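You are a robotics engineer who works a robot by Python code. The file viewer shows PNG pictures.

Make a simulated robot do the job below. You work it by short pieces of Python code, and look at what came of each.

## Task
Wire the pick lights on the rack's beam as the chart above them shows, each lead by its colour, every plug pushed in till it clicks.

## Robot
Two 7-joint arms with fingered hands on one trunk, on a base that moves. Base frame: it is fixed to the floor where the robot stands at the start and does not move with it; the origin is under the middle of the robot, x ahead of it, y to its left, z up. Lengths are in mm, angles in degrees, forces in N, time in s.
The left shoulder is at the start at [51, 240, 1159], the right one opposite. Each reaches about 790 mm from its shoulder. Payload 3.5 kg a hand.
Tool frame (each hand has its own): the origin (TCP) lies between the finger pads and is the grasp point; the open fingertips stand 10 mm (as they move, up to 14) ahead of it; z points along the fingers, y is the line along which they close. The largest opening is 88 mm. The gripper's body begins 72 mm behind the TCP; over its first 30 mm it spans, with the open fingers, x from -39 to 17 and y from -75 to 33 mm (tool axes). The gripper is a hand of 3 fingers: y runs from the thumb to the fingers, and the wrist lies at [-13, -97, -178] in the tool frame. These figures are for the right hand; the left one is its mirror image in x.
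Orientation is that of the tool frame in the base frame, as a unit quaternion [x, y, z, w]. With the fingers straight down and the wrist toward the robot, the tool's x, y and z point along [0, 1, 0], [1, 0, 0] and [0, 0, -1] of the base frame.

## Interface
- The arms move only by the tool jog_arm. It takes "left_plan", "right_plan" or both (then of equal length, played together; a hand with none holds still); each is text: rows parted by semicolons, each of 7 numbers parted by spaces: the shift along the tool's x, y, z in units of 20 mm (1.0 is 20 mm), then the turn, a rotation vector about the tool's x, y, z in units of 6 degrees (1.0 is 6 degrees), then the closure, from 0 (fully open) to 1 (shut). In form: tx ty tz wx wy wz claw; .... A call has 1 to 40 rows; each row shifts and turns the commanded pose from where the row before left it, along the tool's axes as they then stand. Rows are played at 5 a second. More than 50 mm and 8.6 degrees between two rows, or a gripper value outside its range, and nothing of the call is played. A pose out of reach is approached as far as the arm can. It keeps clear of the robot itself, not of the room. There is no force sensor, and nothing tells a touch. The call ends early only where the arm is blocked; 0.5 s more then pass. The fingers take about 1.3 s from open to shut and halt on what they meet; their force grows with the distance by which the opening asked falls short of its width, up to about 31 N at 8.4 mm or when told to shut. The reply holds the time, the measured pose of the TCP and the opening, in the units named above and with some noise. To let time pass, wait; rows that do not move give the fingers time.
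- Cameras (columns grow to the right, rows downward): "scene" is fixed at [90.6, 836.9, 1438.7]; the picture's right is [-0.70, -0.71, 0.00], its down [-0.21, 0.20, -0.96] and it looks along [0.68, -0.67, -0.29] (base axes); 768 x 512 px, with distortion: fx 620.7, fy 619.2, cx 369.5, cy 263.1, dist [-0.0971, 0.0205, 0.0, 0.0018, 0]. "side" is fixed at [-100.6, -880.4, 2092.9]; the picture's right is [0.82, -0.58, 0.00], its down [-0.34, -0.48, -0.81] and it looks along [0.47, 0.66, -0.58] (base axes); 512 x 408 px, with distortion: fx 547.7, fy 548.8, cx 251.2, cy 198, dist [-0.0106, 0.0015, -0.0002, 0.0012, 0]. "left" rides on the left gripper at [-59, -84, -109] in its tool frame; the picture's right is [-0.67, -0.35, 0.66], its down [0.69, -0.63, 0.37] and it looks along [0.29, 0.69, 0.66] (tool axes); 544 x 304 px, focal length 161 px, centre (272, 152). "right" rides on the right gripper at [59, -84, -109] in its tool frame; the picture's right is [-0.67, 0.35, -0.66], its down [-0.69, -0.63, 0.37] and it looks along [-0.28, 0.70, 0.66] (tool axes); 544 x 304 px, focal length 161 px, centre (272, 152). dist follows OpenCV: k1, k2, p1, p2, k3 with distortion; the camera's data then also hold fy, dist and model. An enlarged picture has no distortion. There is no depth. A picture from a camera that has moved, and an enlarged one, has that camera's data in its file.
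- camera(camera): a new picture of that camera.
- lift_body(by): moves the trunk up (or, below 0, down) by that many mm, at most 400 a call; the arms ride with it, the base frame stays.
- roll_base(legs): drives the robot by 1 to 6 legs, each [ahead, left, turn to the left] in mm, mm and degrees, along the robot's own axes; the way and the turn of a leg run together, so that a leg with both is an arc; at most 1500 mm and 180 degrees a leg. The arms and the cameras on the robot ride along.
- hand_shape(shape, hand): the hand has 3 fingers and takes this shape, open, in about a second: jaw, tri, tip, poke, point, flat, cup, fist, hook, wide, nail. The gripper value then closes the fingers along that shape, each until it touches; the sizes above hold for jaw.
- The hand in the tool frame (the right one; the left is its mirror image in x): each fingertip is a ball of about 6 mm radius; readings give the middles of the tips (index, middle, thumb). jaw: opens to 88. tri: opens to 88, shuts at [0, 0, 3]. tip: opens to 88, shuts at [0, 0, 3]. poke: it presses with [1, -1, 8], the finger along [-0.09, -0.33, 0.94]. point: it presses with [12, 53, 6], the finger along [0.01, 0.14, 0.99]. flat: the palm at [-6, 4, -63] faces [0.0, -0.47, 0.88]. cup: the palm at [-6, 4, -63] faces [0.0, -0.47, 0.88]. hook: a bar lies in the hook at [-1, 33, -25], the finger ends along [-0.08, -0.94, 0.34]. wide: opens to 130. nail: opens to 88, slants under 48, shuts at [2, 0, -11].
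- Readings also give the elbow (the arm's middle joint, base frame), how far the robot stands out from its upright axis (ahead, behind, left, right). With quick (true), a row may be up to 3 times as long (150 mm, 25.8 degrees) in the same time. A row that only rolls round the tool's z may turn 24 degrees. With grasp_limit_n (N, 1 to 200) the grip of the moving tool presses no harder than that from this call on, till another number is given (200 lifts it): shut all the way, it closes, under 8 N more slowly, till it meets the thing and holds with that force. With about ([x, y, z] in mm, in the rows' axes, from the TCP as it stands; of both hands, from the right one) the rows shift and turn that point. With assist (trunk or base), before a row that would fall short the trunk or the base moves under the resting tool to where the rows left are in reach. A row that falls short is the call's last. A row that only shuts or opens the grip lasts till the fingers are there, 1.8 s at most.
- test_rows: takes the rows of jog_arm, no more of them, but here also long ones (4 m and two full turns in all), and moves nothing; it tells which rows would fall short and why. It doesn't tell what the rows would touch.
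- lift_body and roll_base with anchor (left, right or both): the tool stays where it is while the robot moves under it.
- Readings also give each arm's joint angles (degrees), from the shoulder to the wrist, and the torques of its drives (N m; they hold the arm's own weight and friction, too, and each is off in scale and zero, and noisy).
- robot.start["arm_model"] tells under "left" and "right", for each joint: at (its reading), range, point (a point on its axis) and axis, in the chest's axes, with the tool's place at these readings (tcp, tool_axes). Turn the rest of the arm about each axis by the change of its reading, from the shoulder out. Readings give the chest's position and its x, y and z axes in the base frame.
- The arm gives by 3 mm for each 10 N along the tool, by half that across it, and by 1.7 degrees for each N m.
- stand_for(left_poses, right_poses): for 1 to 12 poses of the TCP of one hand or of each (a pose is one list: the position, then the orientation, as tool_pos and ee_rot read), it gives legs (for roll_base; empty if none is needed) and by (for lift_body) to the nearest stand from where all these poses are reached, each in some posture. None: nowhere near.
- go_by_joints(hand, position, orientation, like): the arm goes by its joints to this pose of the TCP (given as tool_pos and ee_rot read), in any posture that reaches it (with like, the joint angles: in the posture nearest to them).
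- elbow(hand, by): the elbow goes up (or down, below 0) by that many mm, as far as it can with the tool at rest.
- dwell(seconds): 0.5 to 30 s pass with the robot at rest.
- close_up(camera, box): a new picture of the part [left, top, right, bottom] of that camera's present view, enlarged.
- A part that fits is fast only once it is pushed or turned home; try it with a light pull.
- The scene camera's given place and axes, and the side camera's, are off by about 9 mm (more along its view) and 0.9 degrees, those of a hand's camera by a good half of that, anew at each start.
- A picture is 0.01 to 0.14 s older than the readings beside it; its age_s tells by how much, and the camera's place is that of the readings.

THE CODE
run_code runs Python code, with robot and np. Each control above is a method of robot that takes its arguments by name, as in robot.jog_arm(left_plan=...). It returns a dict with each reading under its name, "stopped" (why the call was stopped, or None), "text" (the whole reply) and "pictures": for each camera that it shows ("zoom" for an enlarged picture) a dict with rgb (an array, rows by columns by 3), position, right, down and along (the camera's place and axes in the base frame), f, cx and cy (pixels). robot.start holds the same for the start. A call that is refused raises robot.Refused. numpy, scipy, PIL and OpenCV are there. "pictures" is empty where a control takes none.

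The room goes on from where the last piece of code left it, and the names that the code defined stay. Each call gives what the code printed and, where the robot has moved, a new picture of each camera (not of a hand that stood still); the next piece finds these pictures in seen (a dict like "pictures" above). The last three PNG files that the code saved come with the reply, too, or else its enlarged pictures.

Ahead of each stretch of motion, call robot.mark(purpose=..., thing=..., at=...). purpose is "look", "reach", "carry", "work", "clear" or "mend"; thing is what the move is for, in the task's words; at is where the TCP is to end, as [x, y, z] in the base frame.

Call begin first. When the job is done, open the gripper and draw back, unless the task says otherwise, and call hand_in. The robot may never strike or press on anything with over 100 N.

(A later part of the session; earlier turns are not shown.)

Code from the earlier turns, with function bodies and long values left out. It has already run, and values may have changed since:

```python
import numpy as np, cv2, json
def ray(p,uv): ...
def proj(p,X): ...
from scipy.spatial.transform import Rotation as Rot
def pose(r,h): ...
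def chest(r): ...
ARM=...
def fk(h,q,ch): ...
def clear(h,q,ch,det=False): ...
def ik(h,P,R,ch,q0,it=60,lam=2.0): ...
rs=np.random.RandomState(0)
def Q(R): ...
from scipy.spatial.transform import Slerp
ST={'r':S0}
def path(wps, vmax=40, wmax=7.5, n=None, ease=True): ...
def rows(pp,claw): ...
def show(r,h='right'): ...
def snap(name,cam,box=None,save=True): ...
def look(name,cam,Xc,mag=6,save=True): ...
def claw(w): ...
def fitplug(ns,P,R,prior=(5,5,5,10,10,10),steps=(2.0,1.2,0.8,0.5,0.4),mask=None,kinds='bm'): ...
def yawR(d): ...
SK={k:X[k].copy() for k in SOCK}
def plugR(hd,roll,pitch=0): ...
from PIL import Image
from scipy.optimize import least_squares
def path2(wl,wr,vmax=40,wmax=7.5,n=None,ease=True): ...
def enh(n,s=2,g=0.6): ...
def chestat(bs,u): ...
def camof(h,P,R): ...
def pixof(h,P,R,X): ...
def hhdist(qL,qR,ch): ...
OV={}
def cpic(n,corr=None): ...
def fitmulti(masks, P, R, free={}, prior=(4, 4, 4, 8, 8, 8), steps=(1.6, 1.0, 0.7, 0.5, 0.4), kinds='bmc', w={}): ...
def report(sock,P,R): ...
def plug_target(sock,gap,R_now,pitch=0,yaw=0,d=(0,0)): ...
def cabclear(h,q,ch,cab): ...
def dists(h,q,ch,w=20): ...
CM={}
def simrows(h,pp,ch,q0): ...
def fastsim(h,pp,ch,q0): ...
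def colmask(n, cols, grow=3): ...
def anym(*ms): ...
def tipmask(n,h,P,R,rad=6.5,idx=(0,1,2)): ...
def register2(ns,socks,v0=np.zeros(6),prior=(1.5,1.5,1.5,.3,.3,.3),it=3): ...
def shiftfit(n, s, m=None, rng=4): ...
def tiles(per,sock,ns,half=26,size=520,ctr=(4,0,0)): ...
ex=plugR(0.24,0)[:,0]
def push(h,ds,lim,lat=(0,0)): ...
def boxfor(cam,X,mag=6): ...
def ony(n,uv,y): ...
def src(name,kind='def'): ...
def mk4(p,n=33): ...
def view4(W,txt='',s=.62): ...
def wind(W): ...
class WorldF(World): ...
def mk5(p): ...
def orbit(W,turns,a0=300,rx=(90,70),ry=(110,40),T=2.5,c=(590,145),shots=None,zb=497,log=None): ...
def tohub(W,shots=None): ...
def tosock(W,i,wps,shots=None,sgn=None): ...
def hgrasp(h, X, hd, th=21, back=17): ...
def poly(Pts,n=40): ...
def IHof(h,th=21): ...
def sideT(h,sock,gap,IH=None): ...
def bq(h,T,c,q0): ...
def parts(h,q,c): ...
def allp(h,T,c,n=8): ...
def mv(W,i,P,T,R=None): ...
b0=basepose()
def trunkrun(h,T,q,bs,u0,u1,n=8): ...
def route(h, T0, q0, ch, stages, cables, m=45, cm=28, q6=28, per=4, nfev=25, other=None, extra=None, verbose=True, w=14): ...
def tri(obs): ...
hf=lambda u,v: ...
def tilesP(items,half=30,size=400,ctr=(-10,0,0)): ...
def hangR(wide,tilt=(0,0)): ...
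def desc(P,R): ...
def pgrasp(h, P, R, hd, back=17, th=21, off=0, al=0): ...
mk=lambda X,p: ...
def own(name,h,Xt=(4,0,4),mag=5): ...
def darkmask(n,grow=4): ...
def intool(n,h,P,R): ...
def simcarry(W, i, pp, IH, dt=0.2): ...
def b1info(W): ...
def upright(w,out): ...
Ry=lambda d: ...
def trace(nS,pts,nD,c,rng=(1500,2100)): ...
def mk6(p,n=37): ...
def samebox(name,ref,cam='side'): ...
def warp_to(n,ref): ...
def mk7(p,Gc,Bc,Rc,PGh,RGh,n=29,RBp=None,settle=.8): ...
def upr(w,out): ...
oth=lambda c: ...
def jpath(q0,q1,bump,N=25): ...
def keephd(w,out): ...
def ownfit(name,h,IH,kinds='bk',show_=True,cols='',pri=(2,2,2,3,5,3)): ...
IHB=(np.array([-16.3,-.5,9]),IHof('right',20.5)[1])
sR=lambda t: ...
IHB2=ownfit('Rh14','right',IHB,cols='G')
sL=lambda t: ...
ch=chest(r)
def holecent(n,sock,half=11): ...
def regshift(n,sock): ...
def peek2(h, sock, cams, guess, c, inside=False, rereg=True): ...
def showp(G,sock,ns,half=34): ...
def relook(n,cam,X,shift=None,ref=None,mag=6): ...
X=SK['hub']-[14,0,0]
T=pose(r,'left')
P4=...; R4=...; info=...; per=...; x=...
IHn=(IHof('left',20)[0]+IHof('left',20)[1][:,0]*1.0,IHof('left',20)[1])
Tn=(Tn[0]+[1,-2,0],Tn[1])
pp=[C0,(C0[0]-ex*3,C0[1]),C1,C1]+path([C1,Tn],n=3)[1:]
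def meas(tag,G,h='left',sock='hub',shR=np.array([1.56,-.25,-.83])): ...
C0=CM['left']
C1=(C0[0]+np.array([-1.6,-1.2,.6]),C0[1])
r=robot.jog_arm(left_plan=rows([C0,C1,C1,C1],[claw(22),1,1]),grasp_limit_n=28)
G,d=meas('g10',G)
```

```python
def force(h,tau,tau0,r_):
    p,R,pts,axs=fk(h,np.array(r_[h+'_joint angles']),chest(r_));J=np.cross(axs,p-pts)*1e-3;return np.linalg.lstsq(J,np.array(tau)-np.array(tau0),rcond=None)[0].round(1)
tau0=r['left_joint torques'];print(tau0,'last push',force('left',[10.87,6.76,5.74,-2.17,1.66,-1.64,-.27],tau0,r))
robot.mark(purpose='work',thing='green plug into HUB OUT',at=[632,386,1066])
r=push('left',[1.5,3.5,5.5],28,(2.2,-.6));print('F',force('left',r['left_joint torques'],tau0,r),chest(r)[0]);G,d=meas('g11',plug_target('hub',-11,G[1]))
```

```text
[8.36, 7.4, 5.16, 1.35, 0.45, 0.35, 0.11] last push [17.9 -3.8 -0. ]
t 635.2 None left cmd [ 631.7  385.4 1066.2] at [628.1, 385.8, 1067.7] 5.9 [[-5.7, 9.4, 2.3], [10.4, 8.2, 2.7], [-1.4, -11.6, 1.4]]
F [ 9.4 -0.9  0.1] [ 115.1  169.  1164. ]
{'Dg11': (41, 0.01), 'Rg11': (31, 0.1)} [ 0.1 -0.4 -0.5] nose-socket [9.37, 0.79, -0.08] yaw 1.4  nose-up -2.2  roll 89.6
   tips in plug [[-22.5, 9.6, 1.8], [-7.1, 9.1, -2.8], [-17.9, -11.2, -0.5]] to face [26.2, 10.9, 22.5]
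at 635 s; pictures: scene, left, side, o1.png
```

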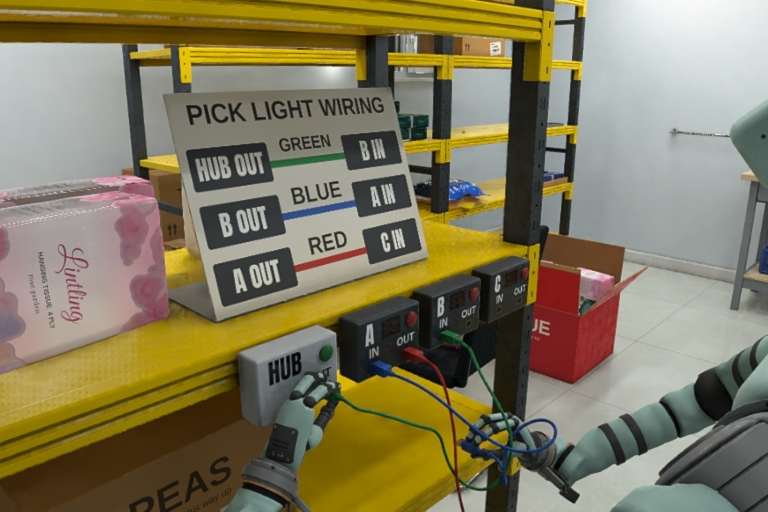

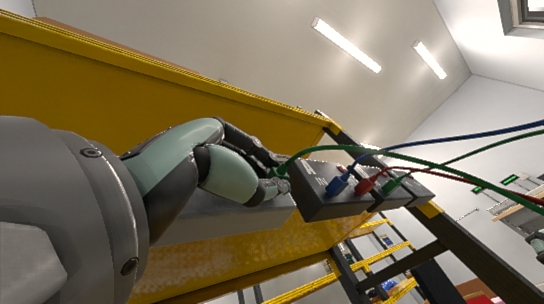

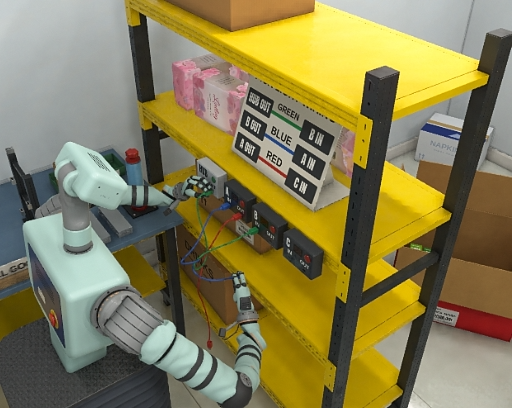

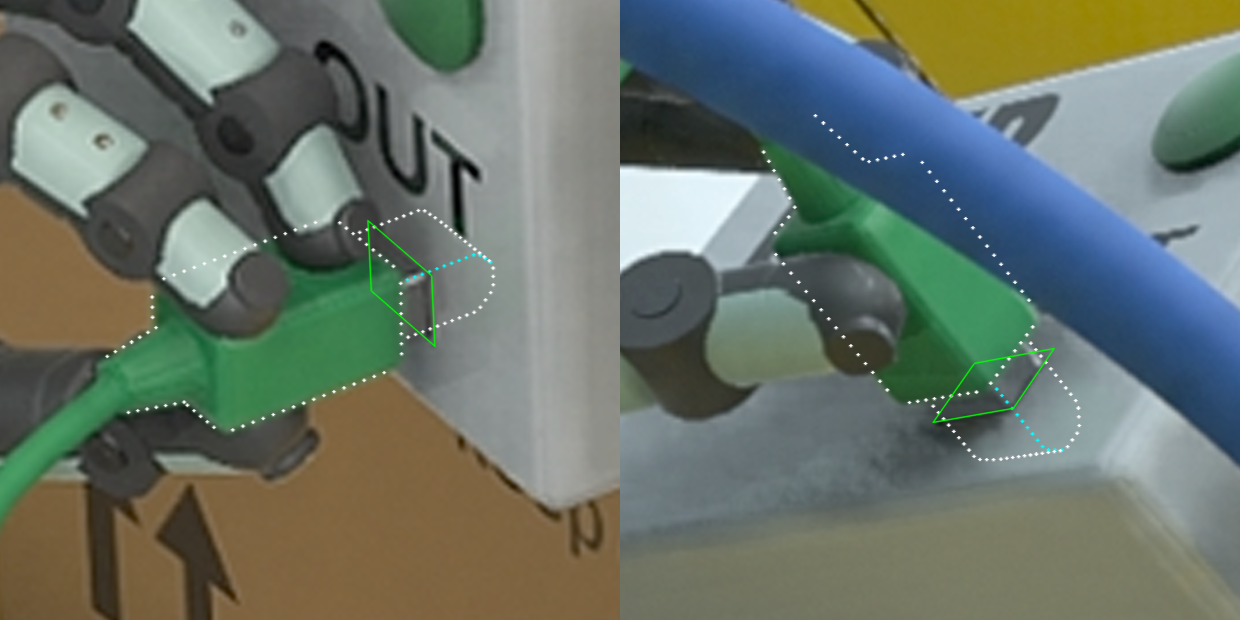

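```python
r=push('left',[2,4,5.5],28,(.6,-2.));print('F',force('left',r['left_joint torques'],tau0,r),chest(r)[0]);G,d=meas('g12',plug_target('hub',-11.5,G[1]))
```

```text
t 636.3 None left cmd [ 637.2  386.  1064.2] at [632.4, 384.9, 1066.5] 5.9 [[-5.4, 10.0, 3.3], [11.0, 9.9, 2.8], [-2.3, -9.2, 1.9]]
F [13.2 -0.4 -2.9] [ 112.1  168.8 1163. ]
{'Dg12': (43, 0.07), 'Rg12': (33, 0.07)} [0.2 0.  0.2] nose-socket [13.37, 0.55, 0.36] yaw 0.5  nose-up -0.9  roll 90.8
   tips in plug [[-21.4, 9.5, 3.8], [-6.1, 9.6, -2.1], [-18.6, -9.7, 1.7]] to face [21.3, 6.1, 18.8]
at 637 s; pictures: scene, left, side, o1.png
```

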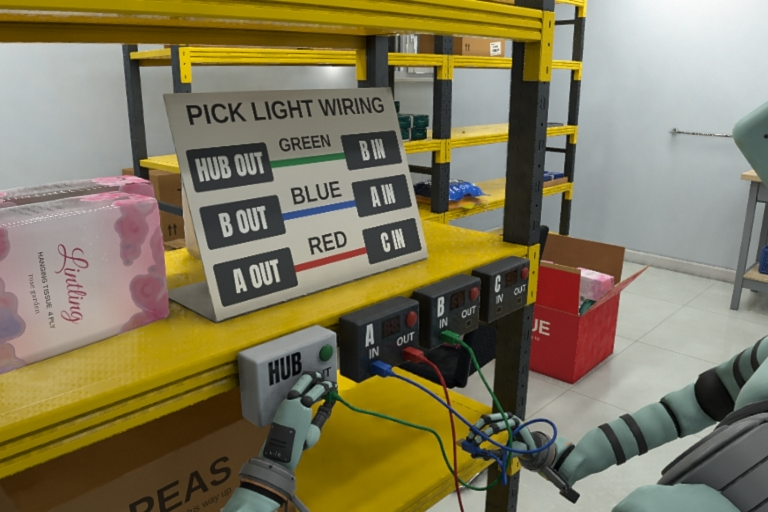

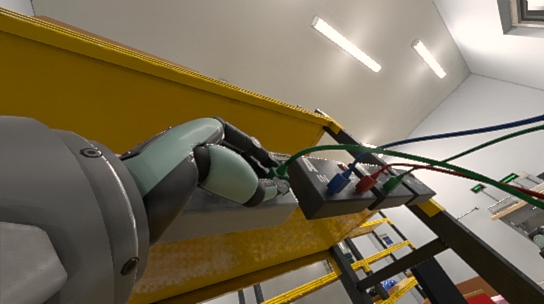

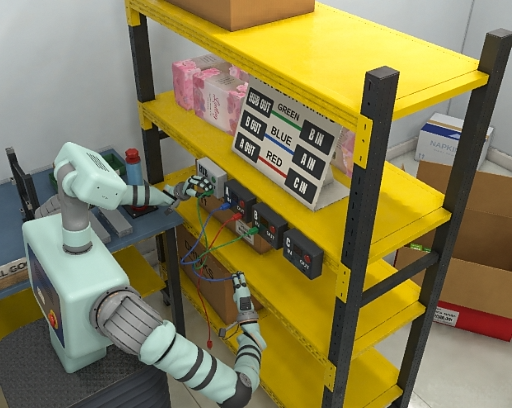

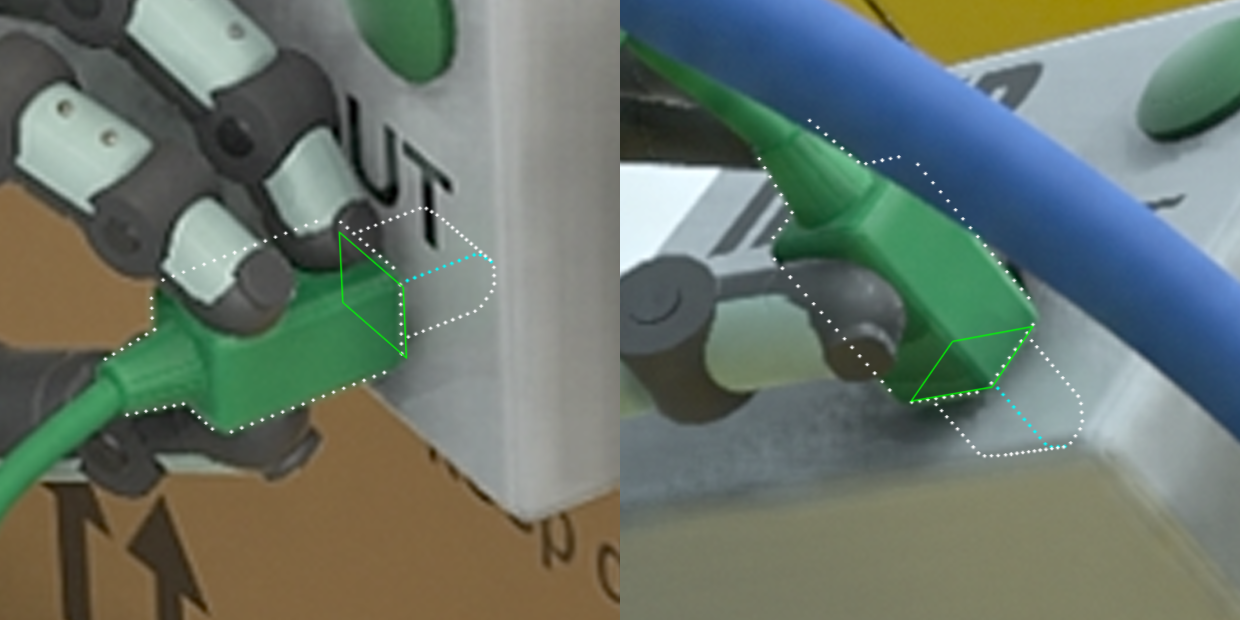

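```python
r=push('left',[-4,-8,-11.5],20,(-1.5,1.8));print('F',force('left',r['left_joint torques'],tau0,r),chest(r)[0]);G,d=meas('g13',plug_target('hub',-13,G[1]))
```

```text
t 637.4 None left cmd [ 625.7  384.5 1066. ] at [629.4, 385.4, 1065.2] 6.3 [[-4.9, 9.2, 2.9], [8.2, 10.1, 3.9], [1.0, -10.9, 1.8]]
F [-5.   0.  -0.2] [ 119.   169.  1163.6]
{'Dg13': (40, 0.07), 'Rg13': (30, 0.09)} [-0.4 -0.3 -0.1] nose-socket [12.94, 0.19, 0.82] yaw 1.1  nose-up 2.3  roll 91.2
   tips in plug [[-23.0, 8.9, 1.9], [-10.3, 9.2, -1.4], [-18.7, -11.4, -0.7]] to face [23.9, 11.2, 18.8]
at 637 s; pictures: scene, right, left, side, o1.png
```

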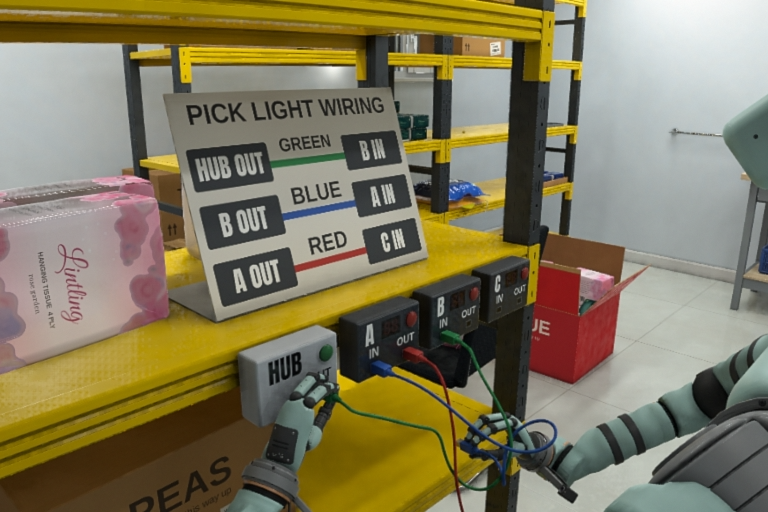

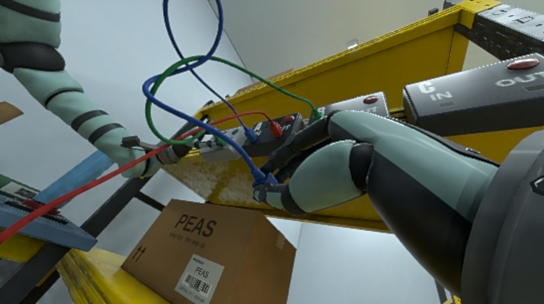

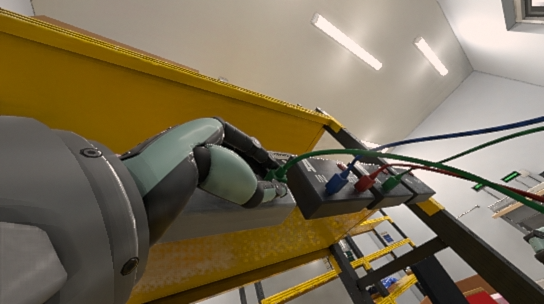

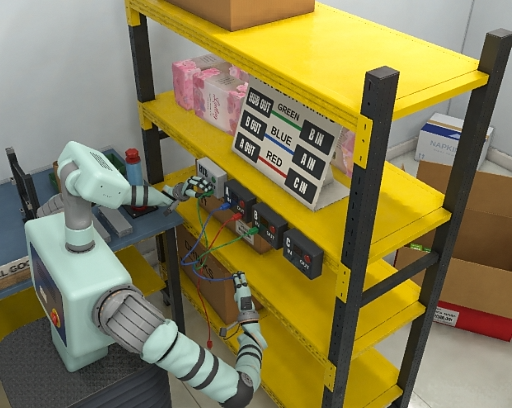

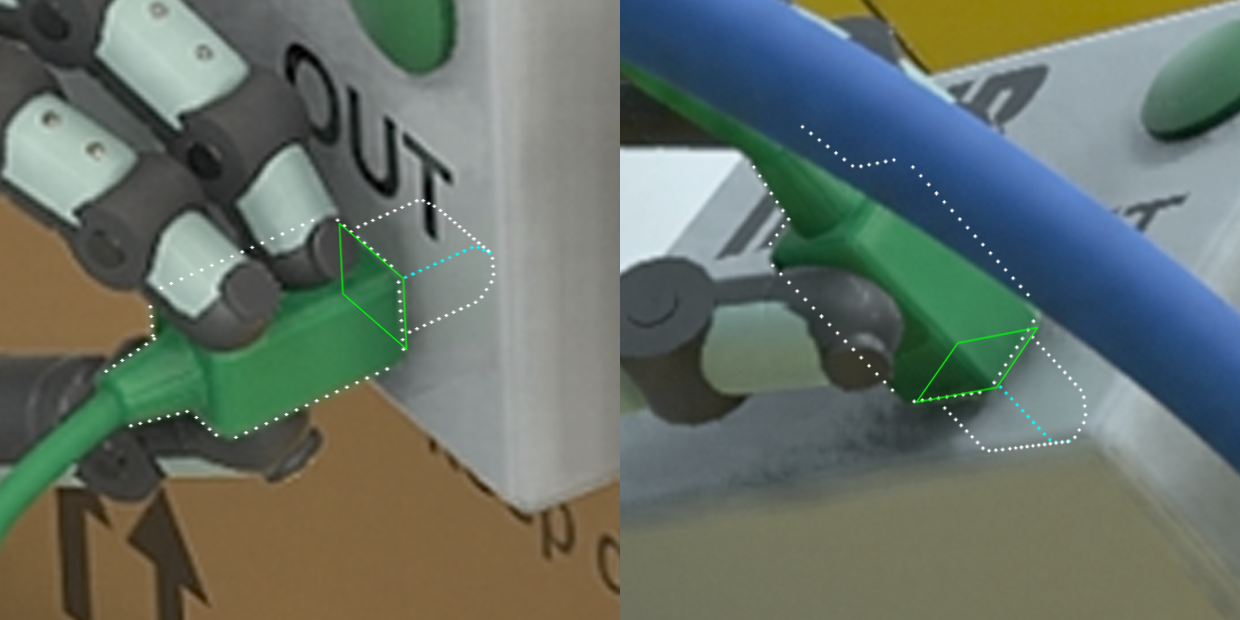

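```python
relook('Dh17','side',[540,230,960],ref='Da5',mag=4);relook('Sh17','scene',[520,210,960],ref='Sg5',mag=3);snap('Rh17f','right',save=False);snap('Lh17f','left',save=False)
Image.fromarray(enh('Dh17',2,.8)).save('o1.png');Image.fromarray(enh('Sh17',1.5,.7)).save('o2.png')
IHB3=ownfit('Rh17','right',IHB2,cols='G',show_=False)
```

```text
{'Rh17': (31, 0.07)} front [592.7, 145.1, 897.9] axis [0.98, -0.103, -0.172] wide -95.8
in tool [-16.9  -4.6   5.2] theta 14.0 axis y -0.047 wide y -0.003 tips in plug [[-22.6, 13.7, -2.8], [-7.7, 14.5, -0.5], [-16.9, -7.5, -1.7]]
at 637 s; pictures: o1.png, o2.png
```

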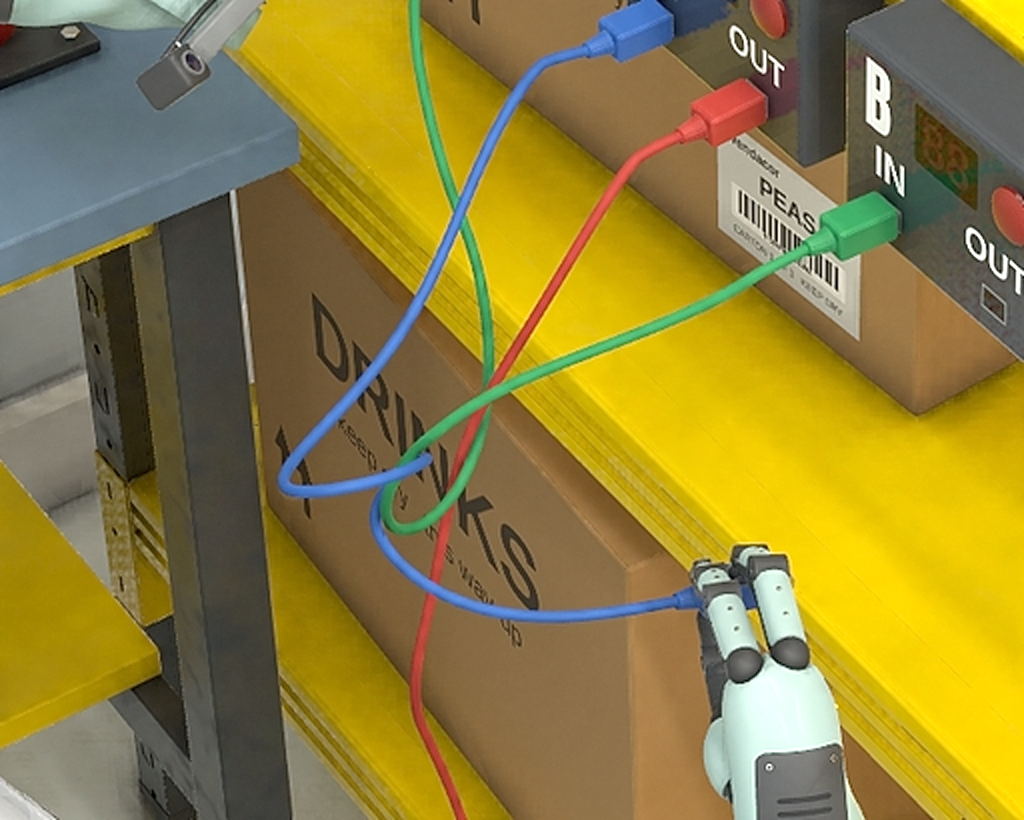

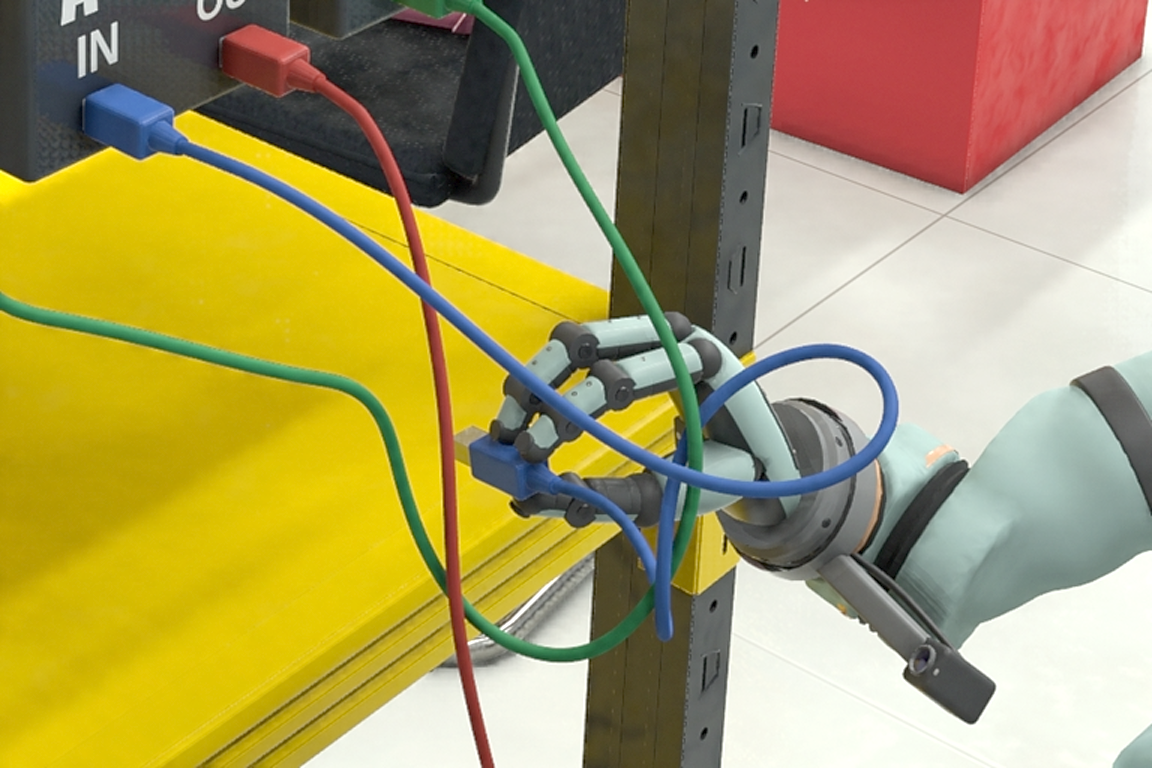

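```python
T=pose(r,'right');relook('Sb17','scene',T[0],ref='Sg5');P0=T[0]+T[1]@IHB[0];R0=T[1]@IHB[1]
(P4,R4),per,info,x=fitmulti({'Rh17':anym(darkmask('Rh17'),colmask('Rh17','G')),'Sb17':anym(colmask('Sb17','RG'),tipmask('Sb17','right',*T,7.3,(0,1)))},P0,R0,free={'Sb17':2.},prior=(3,1.5,3,5,8,5),steps=(2.5,1.6,1,.7,.5,.4),kinds='bmck');print(info,x[6:].round(1));IHB3=intool('Rh17','right',P4,R4)
Image.fromarray(tilesP([(n,*per[n]) for n in per],32,size=600)).save('o1.png')
print('green');trace('Dh17',[(416,30),(440,165),(478,265),(488,370),(470,470),(430,522),(392,520),(400,472),(450,420),(550,365),(700,305)],'Sh17','G')
print('blue');trace('Dh17',[(500,120),(430,280),(350,400),(287,478),(340,489),(405,470),(428,460),(378,510),(400,560),(470,604),(560,616),(640,606)],'Sh17','B')
print('red');trace('Dh17',[(600,205),(520,350),(455,480),(432,590)],'Sh17','R');trace('Dh17',[(432,590),(416,690),(440,770)],'Rh17f','R')
```

```text
{'Rh17': (48, 0.06), 'Sb17': (76, 0.07)} [ 1.1  0.1 -0.8]
in tool [-18.5  -0.6   8.3] theta 12.0 axis y -0.014 wide y 0.027 tips in plug [[-24.4, 10.4, 1.1], [-9.4, 10.6, 2.8], [-19.4, -11.0, 1.4]]
green
   (416, 30) [[524.0, 260.0, 1131.0], [579.0, 359.0, 1047.0]]
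   (440, 165) [[516.0, 233.0, 1089.0], [557.0, 308.0, 1021.0]]
   (478, 265) [[516.0, 210.0, 1056.0], [551.0, 272.0, 998.0]]
   (488, 370) [[508.0, 193.0, 1022.0], [545.0, 258.0, 957.0]]
   (470, 470) [[493.0, 184.0, 986.0], [528.0, 247.0, 922.0]]
   (430, 522) [[482.0, 198.0, 956.0], [503.0, 237.0, 915.0]]
   (392, 520) [[475.0, 215.0, 947.0], [483.0, 230.0, 932.0]]
   (400, 472) [[475.0, 205.0, 979.0], [502.0, 256.0, 928.0]]
   (450, 420) [[492.0, 195.0, 1004.0], [528.0, 260.0, 938.0]]
   (550, 365) [[526.0, 179.0, 1025.0], [564.0, 242.0, 962.0]]
   (700, 305) [[576.0, 153.0, 1047.0], [632.0, 238.0, 962.0]]
blue
   (500, 120) [[568.0, 278.0, 1058.0]]
   (430, 280) [[519.0, 252.0, 1020.0]]
   (350, 400) [[461.0, 214.0, 1016.0], [468.0, 228.0, 1002.0], [472.0, 235.0, 995.0], [478.0, 247.0, 983.0]]
   (287, 478) [[423.0, 193.0, 1013.0], [429.0, 206.0, 1000.0]]
   (340, 489) [[435.0, 176.0, 1014.0], [450.0, 206.0, 984.0], [466.0, 237.0, 952.0]]
   (405, 470) [[461.0, 174.0, 1011.0], [480.0, 211.0, 974.0], [487.0, 223.0, 961.0]]
   (428, 460) [[478.0, 188.0, 997.0], [485.0, 201.0, 984.0], [489.0, 209.0, 975.0], [496.0, 221.0, 963.0]]
   (378, 510) [[443.0, 164.0, 1009.0], [460.0, 197.0, 975.0], [474.0, 224.0, 946.0]]
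   (400, 560) [[444.0, 151.0, 994.0], [456.0, 175.0, 968.0], [477.0, 215.0, 926.0]]
   (470, 604) [[458.0, 128.0, 982.0], [475.0, 159.0, 948.0], [493.0, 191.0, 912.0]]
   (560, 616) [[485.0, 111.0, 974.0], [507.0, 148.0, 932.0], [514.0, 159.0, 921.0], [518.0, 167.0, 911.0]]
   (640, 606) [[539.0, 142.0, 925.0], [547.0, 154.0, 910.0]]
red
   (600, 205) [[579.0, 226.0, 1045.0]]
   (520, 350) [[485.0, 129.0, 1088.0], [548.0, 237.0, 981.0]]
   (455, 480) [[443.0, 106.0, 1066.0], [525.0, 254.0, 913.0]]
   (432, 590) []
   (432, 590) [[508.0, 248.0, 867.0]]
   (416, 690) [[489.0, 233.0, 835.0], [497.0, 247.0, 819.0]]
   (440, 770) []
at 637 s; pictures: o1.png
```

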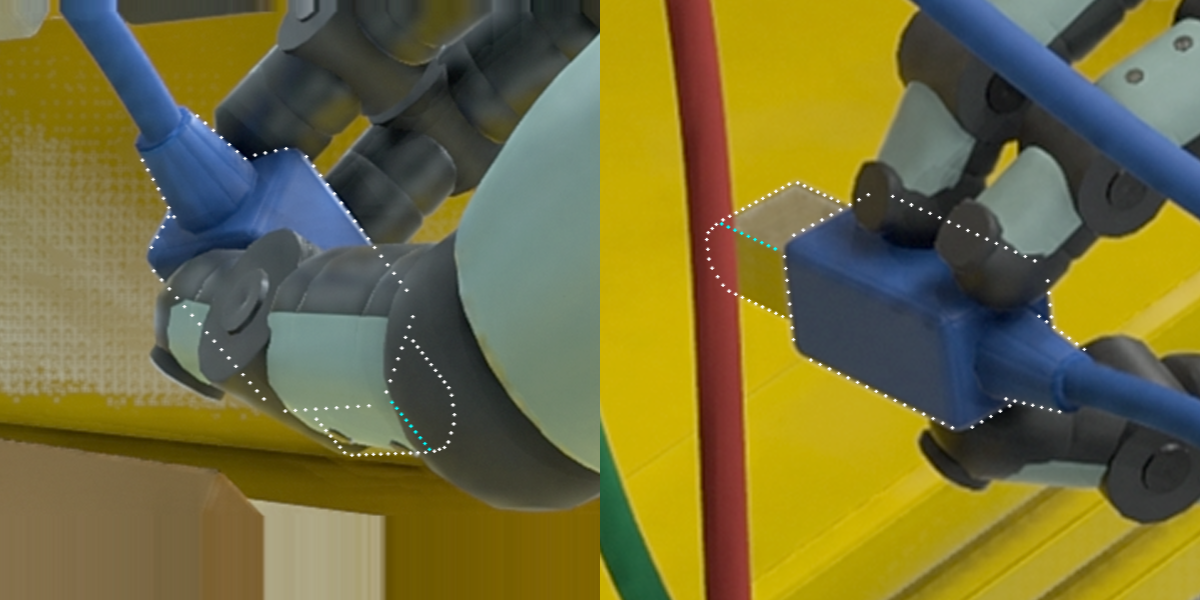

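```python
greenc=poly([[615,137.7,1066],[576,153,1047],[526,179,1025],[492,195,1004],[475,205,979],[475,215,947],[483,230,932],[503,237,915],[528,247,922],[545,258,957],[551,272,998],[557,308,1021],[579,359,1047],[596,378,1060],[614,383.7,1066]],70)
bluec=poly([[614.7,287.6,1066],[568,278,1058],[519,252,1020],[468,228,1002],[429,206,1000],[435,176,1014],[461,174,1011],[485,201,984],[474,224,946],[477,215,926],[493,191,912],[518,165,911],[547,154,910]],70)
redc=poly([[614.9,223.6,1066],[579,226,1045],[548,237,981],[525,254,913],[508,248,867],[497,247,819],[520,245,700],[535,240,600],[540,238,480]],60)
ch=chest(r);qL=np.array(r['left_joint angles'],float);rng=ARM['left']['rng'];XO=(SK['Bout']+SK['Cin'])/2-[8,0,0];allc=np.vstack([greenc,bluec,redc]);cl=chestat(b0,75);dzl=165
def fobs(q):
    P,R=fk('left',q,ch)[:2];c,Rc=camof('left',P,R);e=[]
    for s in ('Bout','Cin'):
        (u,v),z=pixof('left',P,R,SK[s]);e+=[max(0,325-u)/8,max(0,u-470)/8,max(0,45-v)/8,max(0,v-255)/8,max(0,60-z)/5]
    e+=list((c-[560,400,865])/[15,40,30])
    C,r_,d=dists('left',q,ch,18);e+=list(np.maximum(0,45-d)/5)+list(np.maximum(0,45-(np.linalg.norm(C[:,None]-allc[None],axis=2).min(1)-r_))/5)
    q2=fastsim('left',[(P-[0,0,dzl*t],R) for t in (.33,.66,1,1)],cl,q)[-1];C,r_,d=dists('left',q2,cl,18);e+=list(np.maximum(0,55-d)/5)+list(np.maximum(0,45-(np.linalg.norm(C[:,None]-allc[None],axis=2).min(1)-r_))/5)
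    for q_ in (q,q2):e+=list(np.maximum(0,22-np.minimum(q_-rng[:,0],rng[:,1]-q_))/5)+[max(0,15-q_[1])/4,max(0,28-q_[5])/4]
    return np.array(e+list((q-qL)/70))
outs=[]
for k in range(5):
    s=least_squares(fobs,qL+(np.array([-15,-30,10,-20,0,-20,10])+rs.normal(size=7)*[12,8,20,12,30,20,40]*(k>0)),max_nfev=50);outs.append((s.cost,s.x))
for c_,q in sorted(outs,key=lambda t:t[0])[:4]:
    P,R=fk('left',q,ch)[:2];print(round(c_,1),q.round(),'cam',camof('left',P,R)[0].round(),'px',pixof('left',P,R,SK['Bout'])[0].round(),'tcp',P.round(),'z',R[:,2].round(2),'y',R[:,1].round(2),clear('left',q,ch,True),fk('left',q,ch)[2][3].round())
```

```text
0.8 [ 26.  19.  -4.  63. -37.  97.  10.] cam [556. 396. 850.] px [431. 134.] tcp [635. 374. 976.] z [ 0.63 -0.69  0.36] y [-0.37  0.14  0.92] (68, 19, 'lights') [289. 492. 897.]
0.9 [ 29.  19.  -4.  60. -43. 101.  16.] cam [556. 398. 850.] px [406. 156.] tcp [633. 360. 972.] z [ 0.52 -0.79  0.31] y [-0.32  0.16  0.93] (65, 19, 'lights') [303. 491. 904.]
0.9 [ 29.  19.  -7.  57. -36. 103.  17.] cam [552. 394. 850.] px [431. 165.] tcp [634. 367. 972.] z [ 0.51 -0.77  0.38] y [-0.27  0.28  0.92] (67, 19, 'lights') [306. 489. 904.]
1.6 [ 29.  19.  -9.  57. -31.  99.  31.] cam [540. 394. 857.] px [432. 191.] tcp [636. 364. 968.] z [ 0.43 -0.82  0.39] y [-0.05  0.41  0.91] (67, 19, 'lights') [304. 487. 903.]
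at 637 s; pictures: none, as the robot has not moved
```

```python
qo=sorted(outs,key=lambda t:t[0])[0][1];To=fk('left',qo,ch)[:2];To=(To[0]+[-12,18,-6],To[1])
C0=CM['left'];C1=(C0[0]+ex*3.5,C0[1]);C2=(C1[0]-C1[1][:,2]*38-ex*4,C1[1])
st=[('w',(np.array([605,425,1010.]),Slerp([0,1],Rot.from_matrix([C2[1],To[1]]))(.5).as_matrix()),.02,.02),('w',To,.05,.04),('t',b0,240,75)]
q2=ik('left',*C2,ch,qL)[0];WlL,outL=route('left',C2,q2,ch,st,[greenc,bluec],m=45,cm=35,per=2,q6=28,w=18)
print('px',[pixof('left',*WlL[1],SK[s])[0].round() for s in ('Bout','Cin')],camof('left',*WlL[1])[0].round())
qR=np.array(r['right_joint angles'],float);IHB=(np.array([-18.5,-.4,8.3]),IHof('right',12)[1]);TB=sideT('right','Bout',17,IHB);T0=CM['right']
st=[('w',(np.array([578,98,935.]),yawR(-22)@T0[1]),.08,.08),('w',(np.array([580,52,1005.]),yawR(-24)@TB[1]),.08,.08),('w',(np.array([590,52,1055.]),yawR(-12)@TB[1]),.1,.1),('w',TB,None,None)]
WlR,outR=route('right',T0,qR,ch,st,[greenc[:25]],m=30,cm=25,per=2,q6=28)
```

```text
[24, 46, -33, 79, 2, 94, 6] [596, 415, 1010] z [0.53, -0.78, 0.33] el [271, 607, 957] (46, 12, 'bench') [39, 126]
   [23, 20, -25, 68, 4, 102, -17] [621, 390, 970] z [0.77, -0.31, 0.56] el [271, 492, 889] (95, 5, 'bench') [65, 124]
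   [23, 22, -23, 77, 5, 99, -18] [621, 390, 882] z [0.77, -0.31, 0.56] el [271, 503, 790] (56, 5, 'bench') [142, 181]
   [24, 25, -21, 88, 5, 96, -20] [621, 390, 782] z [0.77, -0.31, 0.56] el [272, 515, 678] (44, 5, 'bench') [200, 229]
px [array([703., 106.]), array([993.,  70.])] [538. 334. 859.]
   [26, 40, -52, 92, 22, 61, -7] [579, 98, 935] z [0.58, 0.81, -0.01] el [282, -236, 937] (110, 19, 'lights') [91]
   [29, 52, -48, 100, 23, 61, -2] [581, 53, 1004] z [0.54, 0.84, 0.03] el [288, -282, 983] (75, 19, 'lights') [84]
   [39, 57, -51, 99, 21, 64, 10] [590, 52, 1054] z [0.39, 0.92, 0.02] el [320, -292, 1024] (53, 19, 'lights') [76]
   [48, 56, -57, 91, 15, 70, 22] [601, 69, 1067] z [0.2, 0.98, -0.0] el [355, -276, 1043] (26, 14, 'lights') [59]
at 637 s; pictures: none, as the robot has not moved
```

```python
def seeit(w,out):
    e=[]
    for s in ('Bout','Cin'):
        (u,v),z=pixof('left',*w[1],SK[s]);e+=[max(0,330-u)/5,max(0,u-480)/5,max(0,45-v)/5,max(0,v-255)/5]
    return e+[(camof('left',*w[1])[0][0]-552)/12]
st=[('w',(np.array([605,415,1005.]),Slerp([0,1],Rot.from_matrix([C2[1],To[1]]))(.5).as_matrix()),.02,.02),('w',To,.02,.02),('t',b0,240,75)]
WlL,outL=route('left',C2,q2,ch,st,[greenc,bluec],m=42,cm=35,per=2,q6=28,w=18,extra=seeit)
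print('px',[pixof('left',*WlL[1],SK[s])[0].round() for s in ('Bout','Cin')],camof('left',*WlL[1])[0].round())
```

```text
[24, 44, -32, 78, -2, 95, 0] [598, 400, 1007] z [0.56, -0.75, 0.34] el [275, 597, 950] (55, 12, 'bench') [30, 112]
   [22, 21, -25, 68, -10, 97, -35] [618, 344, 950] z [0.82, -0.33, 0.47] el [269, 495, 889] (93, 5, 'bench') [51, 99]
   [22, 23, -24, 77, -9, 93, -35] [618, 344, 862] z [0.82, -0.33, 0.47] el [268, 506, 790] (53, 5, 'bench') [104, 160]
   [23, 25, -22, 87, -8, 90, -36] [618, 344, 762] z [0.82, -0.33, 0.47] el [270, 518, 679] (41, 5, 'bench') [166, 206]
px [array([428.,  76.]), array([480.,  45.])] [552. 322. 818.]
at 637 s; pictures: none, as the robot has not moved
```

```python
robot.mark(purpose='clear',thing='green plug in HUB OUT',at=C2[0].round().tolist())
pp=[C0,C1,C1]+path([C1,C2],n=3)[1:];r=robot.jog_arm(left_plan=rows(pp,[1]+[claw(33)]*4));show(r,'left');CM['left']=C2
ch=chest(r);qL=np.array(r['left_joint angles'],float);qR=np.array(r['right_joint angles'],float)
a,b=path2([C2]+WlL[:2],[CM['right']]+WlR,vmax=18,wmax=5.5)
Qa=simrows('left',a[1:],ch,qL);Qb=simrows('right',b[1:],ch,qR);mc=min(clear('left',q,ch) for q in Qa[2:]);print(len(a)-1,mc,min(cabclear('left',q,ch,greenc) for q in Qa),min(clear('right',q,ch) for q in Qb),Qa[:,5].min(),Qb[:,5].min(),min(hhdist(x,y,ch) for x,y in zip(Qa,Qb)),Qa[-1].round())
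pl=dict(left_plan=rows(a,claw(33)),right_plan=rows(b,1));t=robot.test_rows(**pl)['text']
if 'fall short' not in t and mc>20:
    robot.mark(purpose='carry',thing='blue plug to B OUT',at=TB[0].round().tolist())
    r=robot.jog_arm(**pl);show(r,'left');show(r,'right');CM['left']=a[-1];CM['right']=b[-1];print(r['right_fingertips'])
else:print('not moved',t[:400])
X=SK['Bout']-[18,0,0];relook('Sb1','scene',X,ref='Sg5');relook('Lb1','left',X);relook('Rb1o','right',X,mag=4);relook('Db1','side',X,ref='Da5')
T=pose(r,'right');Pp=T[0]+T[1]@IHB[0];Rp=T[1]@IHB[1]
Image.fromarray(np.vstack([tiles({n:(Pp,Rp) for n in ns},'Bout',ns,42,620,(3,0,0)) for ns in (['Sb1','Lb1'],['Rb1o','Db1'])])).save('o1.png')
```

```text
t 640.5 stopped None | left [ 612.   420.1 1067.5] open 33.8 q [34.6, 65.3, -40.6, 83.9, 6.0, 81.8, 29.1] elbow [288.3, 657.6, 1050.4] clear (30, 19, 'lights')
15 44.11158644365673 20.895670602046785 25.72365148435847 82.72553539886735 61.822551085844566 326.1362305246071 [ 23.  21. -26.  66.  -9.  98. -35.]
t 644.5 stopped None | left [618.3 345.8 949.2] open 33.8 q [21.9, 21.0, -25.4, 68.1, -9.1, 96.3, -34.4] elbow [263.1, 496.3, 891.3] clear (92, 5, 'bench')
t 644.5 stopped None | right [ 601.8   71.  1066.5] open 7.0 q [47.6, 55.1, -55.3, 91.5, 13.7, 69.2, 22.8] elbow [351.6, -273.2, 1038.6] clear (26, 14, 'lights')
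[[5.1, 10.1, 2.5], [-10.0, 10.2, 3.9], [0.8, -11.0, 2.5]]
at 645 s; pictures: scene, right, left, side, o1.png
```

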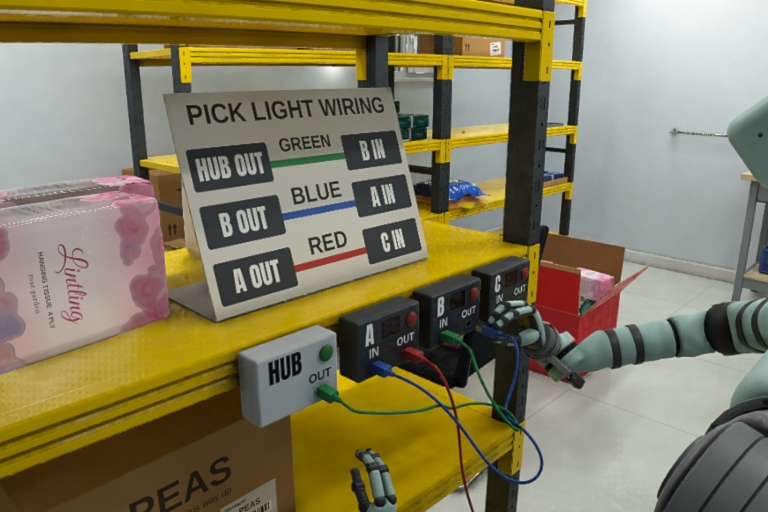

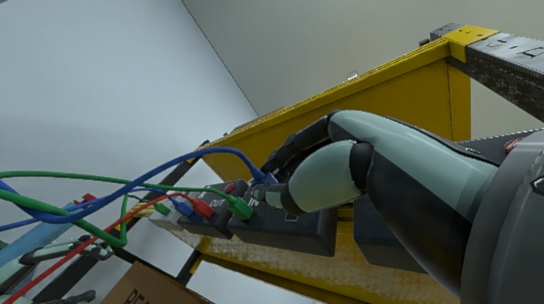

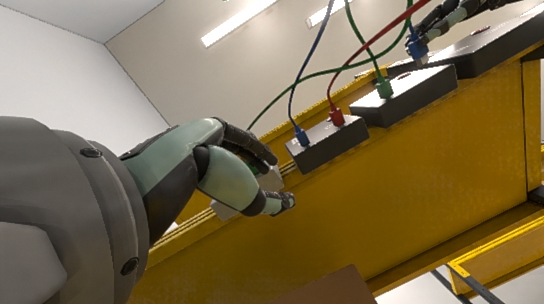

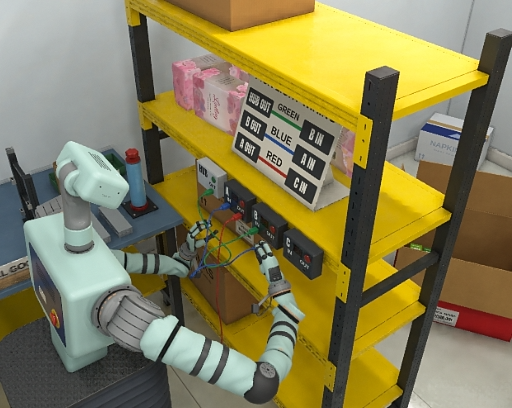

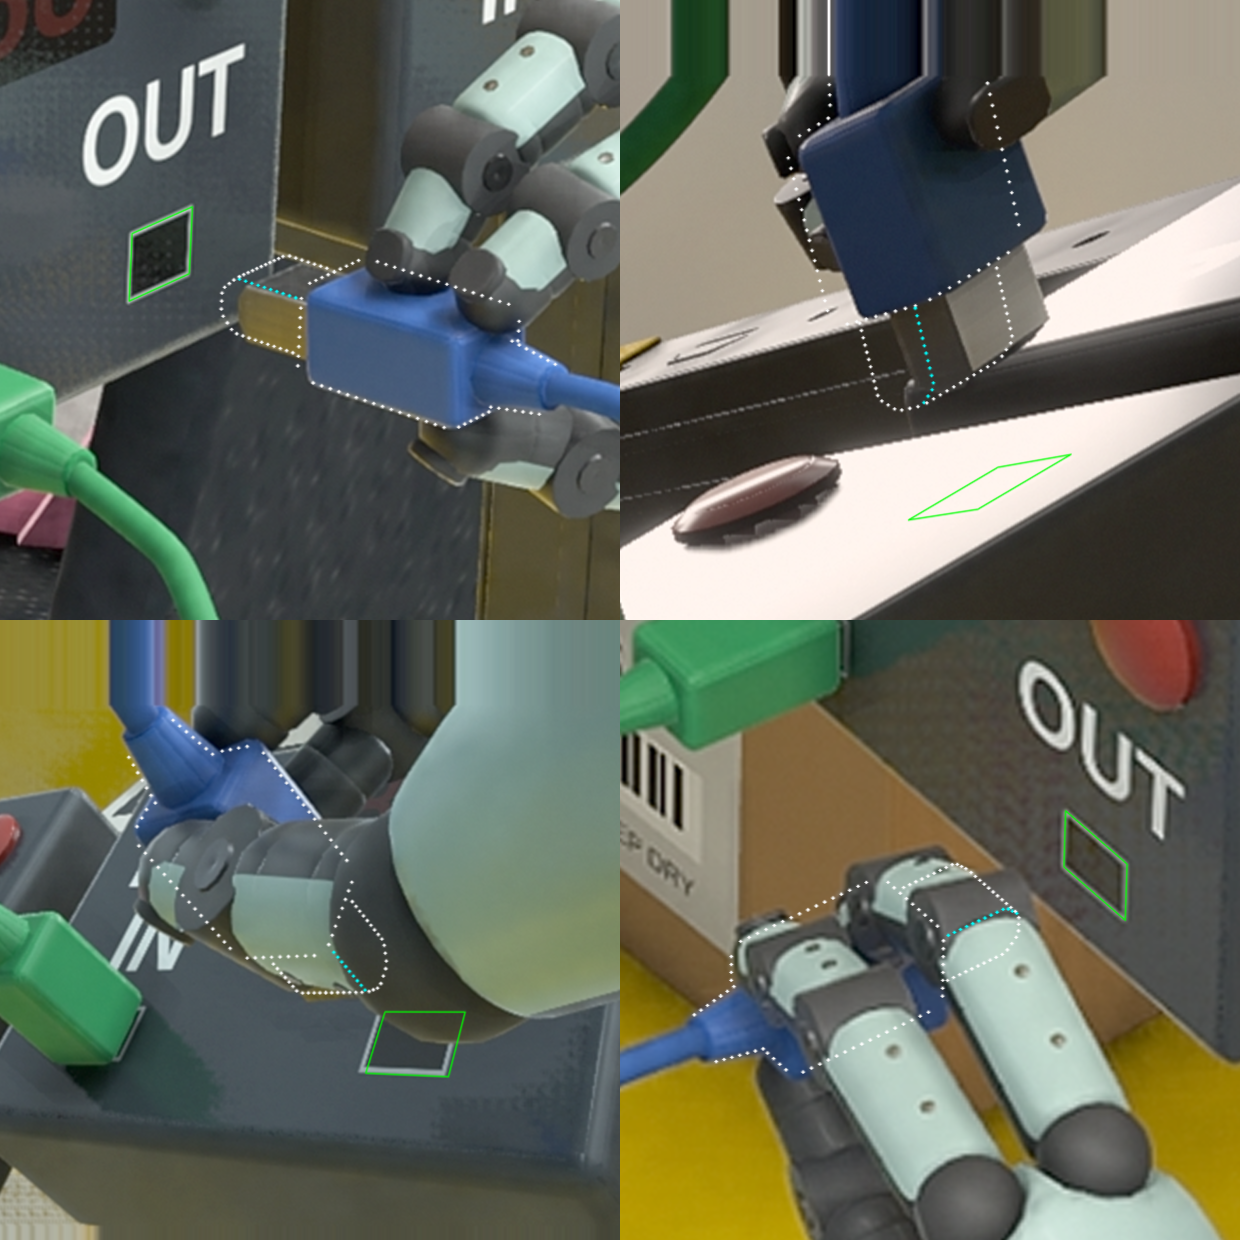

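```python
dm=darkmask('Rb1o',1);pS_=cpic('Rb1o');uS=proj(pS_,SK['Bout']);px=pS_['f']/((SK['Bout']-pS_['position'])@pS_['along'])
mk_=lambda u,v:v<uS[1]+1.0*px and u>uS[0]-4.5*px
v0=np.r_[shiftfit('Rb1o','Bout',mk_),0,0,0];print(v0.round(2));vR=register2(['Rb1o'],[('Rb1o','Bout',mk_)],v0)
(P4,R4),per,info,x=fitmulti({'Sb1':anym(colmask('Sb1','RG'),tipmask('Sb1','right',*T,7.3,(0,1))),'Rb1o':anym(darkmask('Rb1o'),colmask('Rb1o','G'))},Pp,Rp,prior=(3,3,3,6,6,8),steps=(3,2,1.3,.8,.5,.4),kinds='bmck');print(info,end=' ');report('Bout',P4,R4)
Pl,Rl,info,_=fitplug(['Lb1'],P4+[0,0,-3],R4,prior=(4,4,4,1,1,1),steps=(4,3,2,1.2,.8,.5),kinds='bk',mask=(lambda m:lambda X,p:m(*proj(p,X)))(tipmask('Lb1','right',*T,7.3,(2,))));dL=ray(cpic('Lb1'),proj(cpic('Lb1'),P4))[1];perp=lambda v:v-dL*(v@dL);print('left cam on B1',info,perp(P4-Pl).round(2))
relook('Lb1g','left',SK['Bin']-[14,0,0]);Pg0,Rg0=plug_target('Bin',-13.2,plugR(0,90));relook('Sb1g','scene',SK['Bin']-[14,0,0],ref='Sg5');relook('Db1g','side',SK['Bin']-[14,0,0],ref='Da5')
ins=lambda X,p:X[0]>SK['Bin'][0]-1
Pg1,Rg1,info,_=fitplug(['Sb1g','Db1g'],Pg0,Rg0,prior=(2,1,1,3,3,3),steps=(2,1.2,.8,.5),kinds='bk',mask=ins);print(info,end=' ');report('Bin',Pg1,Rg1)
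Pg2,Rg2,info,_=fitplug(['Lb1g'],Pg1+[0,0,-3],Rg1,prior=(4,4,4,.5,.5,.5),steps=(4,3,2,1.2,.8,.5),kinds='bk',mask=ins);print('left cam on green',info,perp(Pg1-Pg2).round(2))
Image.fromarray(np.hstack([tiles({'Sb1':(P4,R4),'Rb1o':(P4,R4),'Lb1':(Pl,Rl)},'Bout',['Sb1','Rb1o','Lb1'],40,480,(3,0,0)),tilesP([('Lb1g',Pg2,Rg2)],30,480)])).save('o1.png')
```

```text
[ 0.62 -0.48  0.05  0.    0.    0.  ]
reg Rb1o [0.48, -0.67, -0.22, -0.02, 0.01, 0.02] 15 med 0.006
{'Sb1': (97, 0.11), 'Rb1o': (26, 0.15)} nose-socket [-15.17, -3.0, -2.9] yaw -4.4  nose-up -3.2  roll 85.4
left cam on B1 {'Lb1': (22, 0.12)} [0.36 1.57 1.46]
{'Sb1g': (62, 0.08), 'Db1g': (54, 0.07)} nose-socket [12.96, -0.22, 0.16] yaw -2.1  nose-up 0.9  roll 90.2
left cam on green {'Lb1g': (58, 0.05)} [0.2  0.22 0.17]
at 650 s; pictures: o1.png
```

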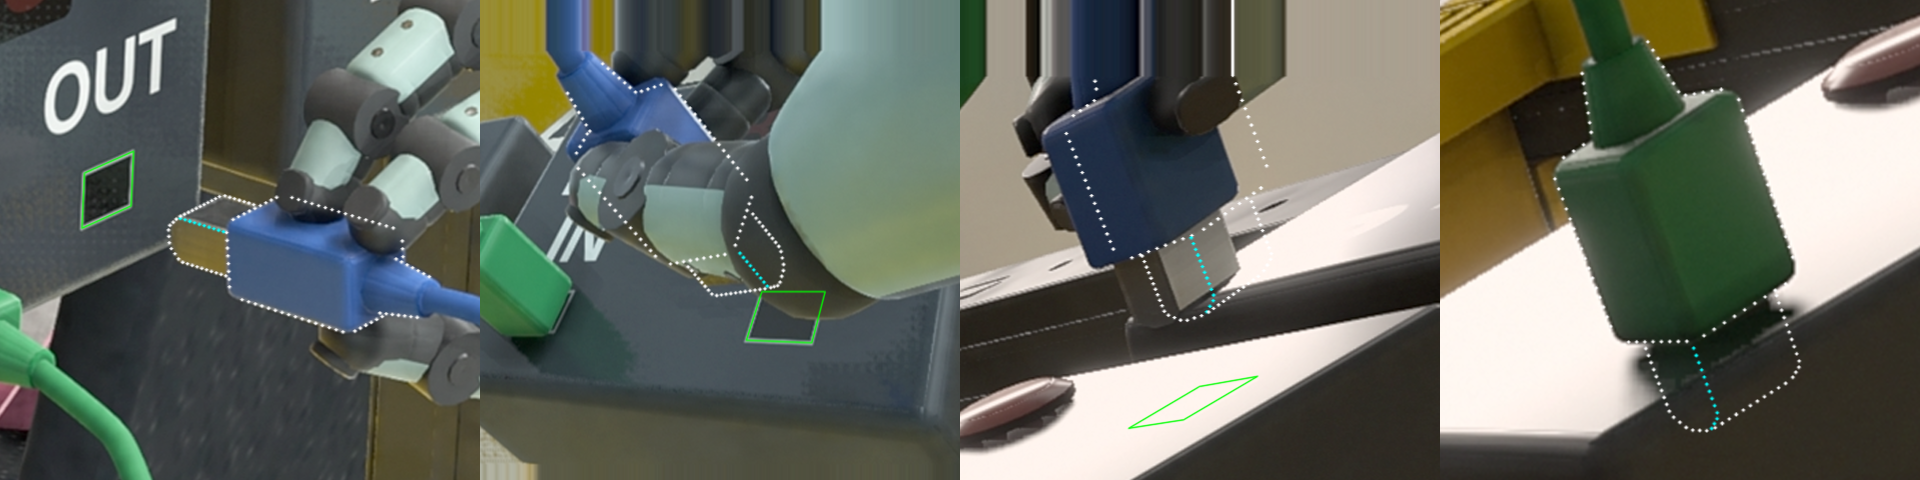

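```python
import inspect
X=SK['Bout']+np.array([-15,0,0])
relook('Lb2','left',X,shift=np.array([.2,.2,.2]))
cams=[('scene',boxfor('scene',X),'Sb1',(0,1)),('left',boxfor('left',X),'Lb2',(2,))]
G,d,q_,ns=peek2('right','Bout',cams,(P4,R4),'B',False,rereg=False)
showp(G,'Bout',ns)
```

```text
8 ([90, 94], 0.1) theta 5.6 nose-socket [-15.58, -2.85, -0.85] yaw -6.4  nose-up -0.5  roll 86.5
at 653 s; pictures: o1.png
```

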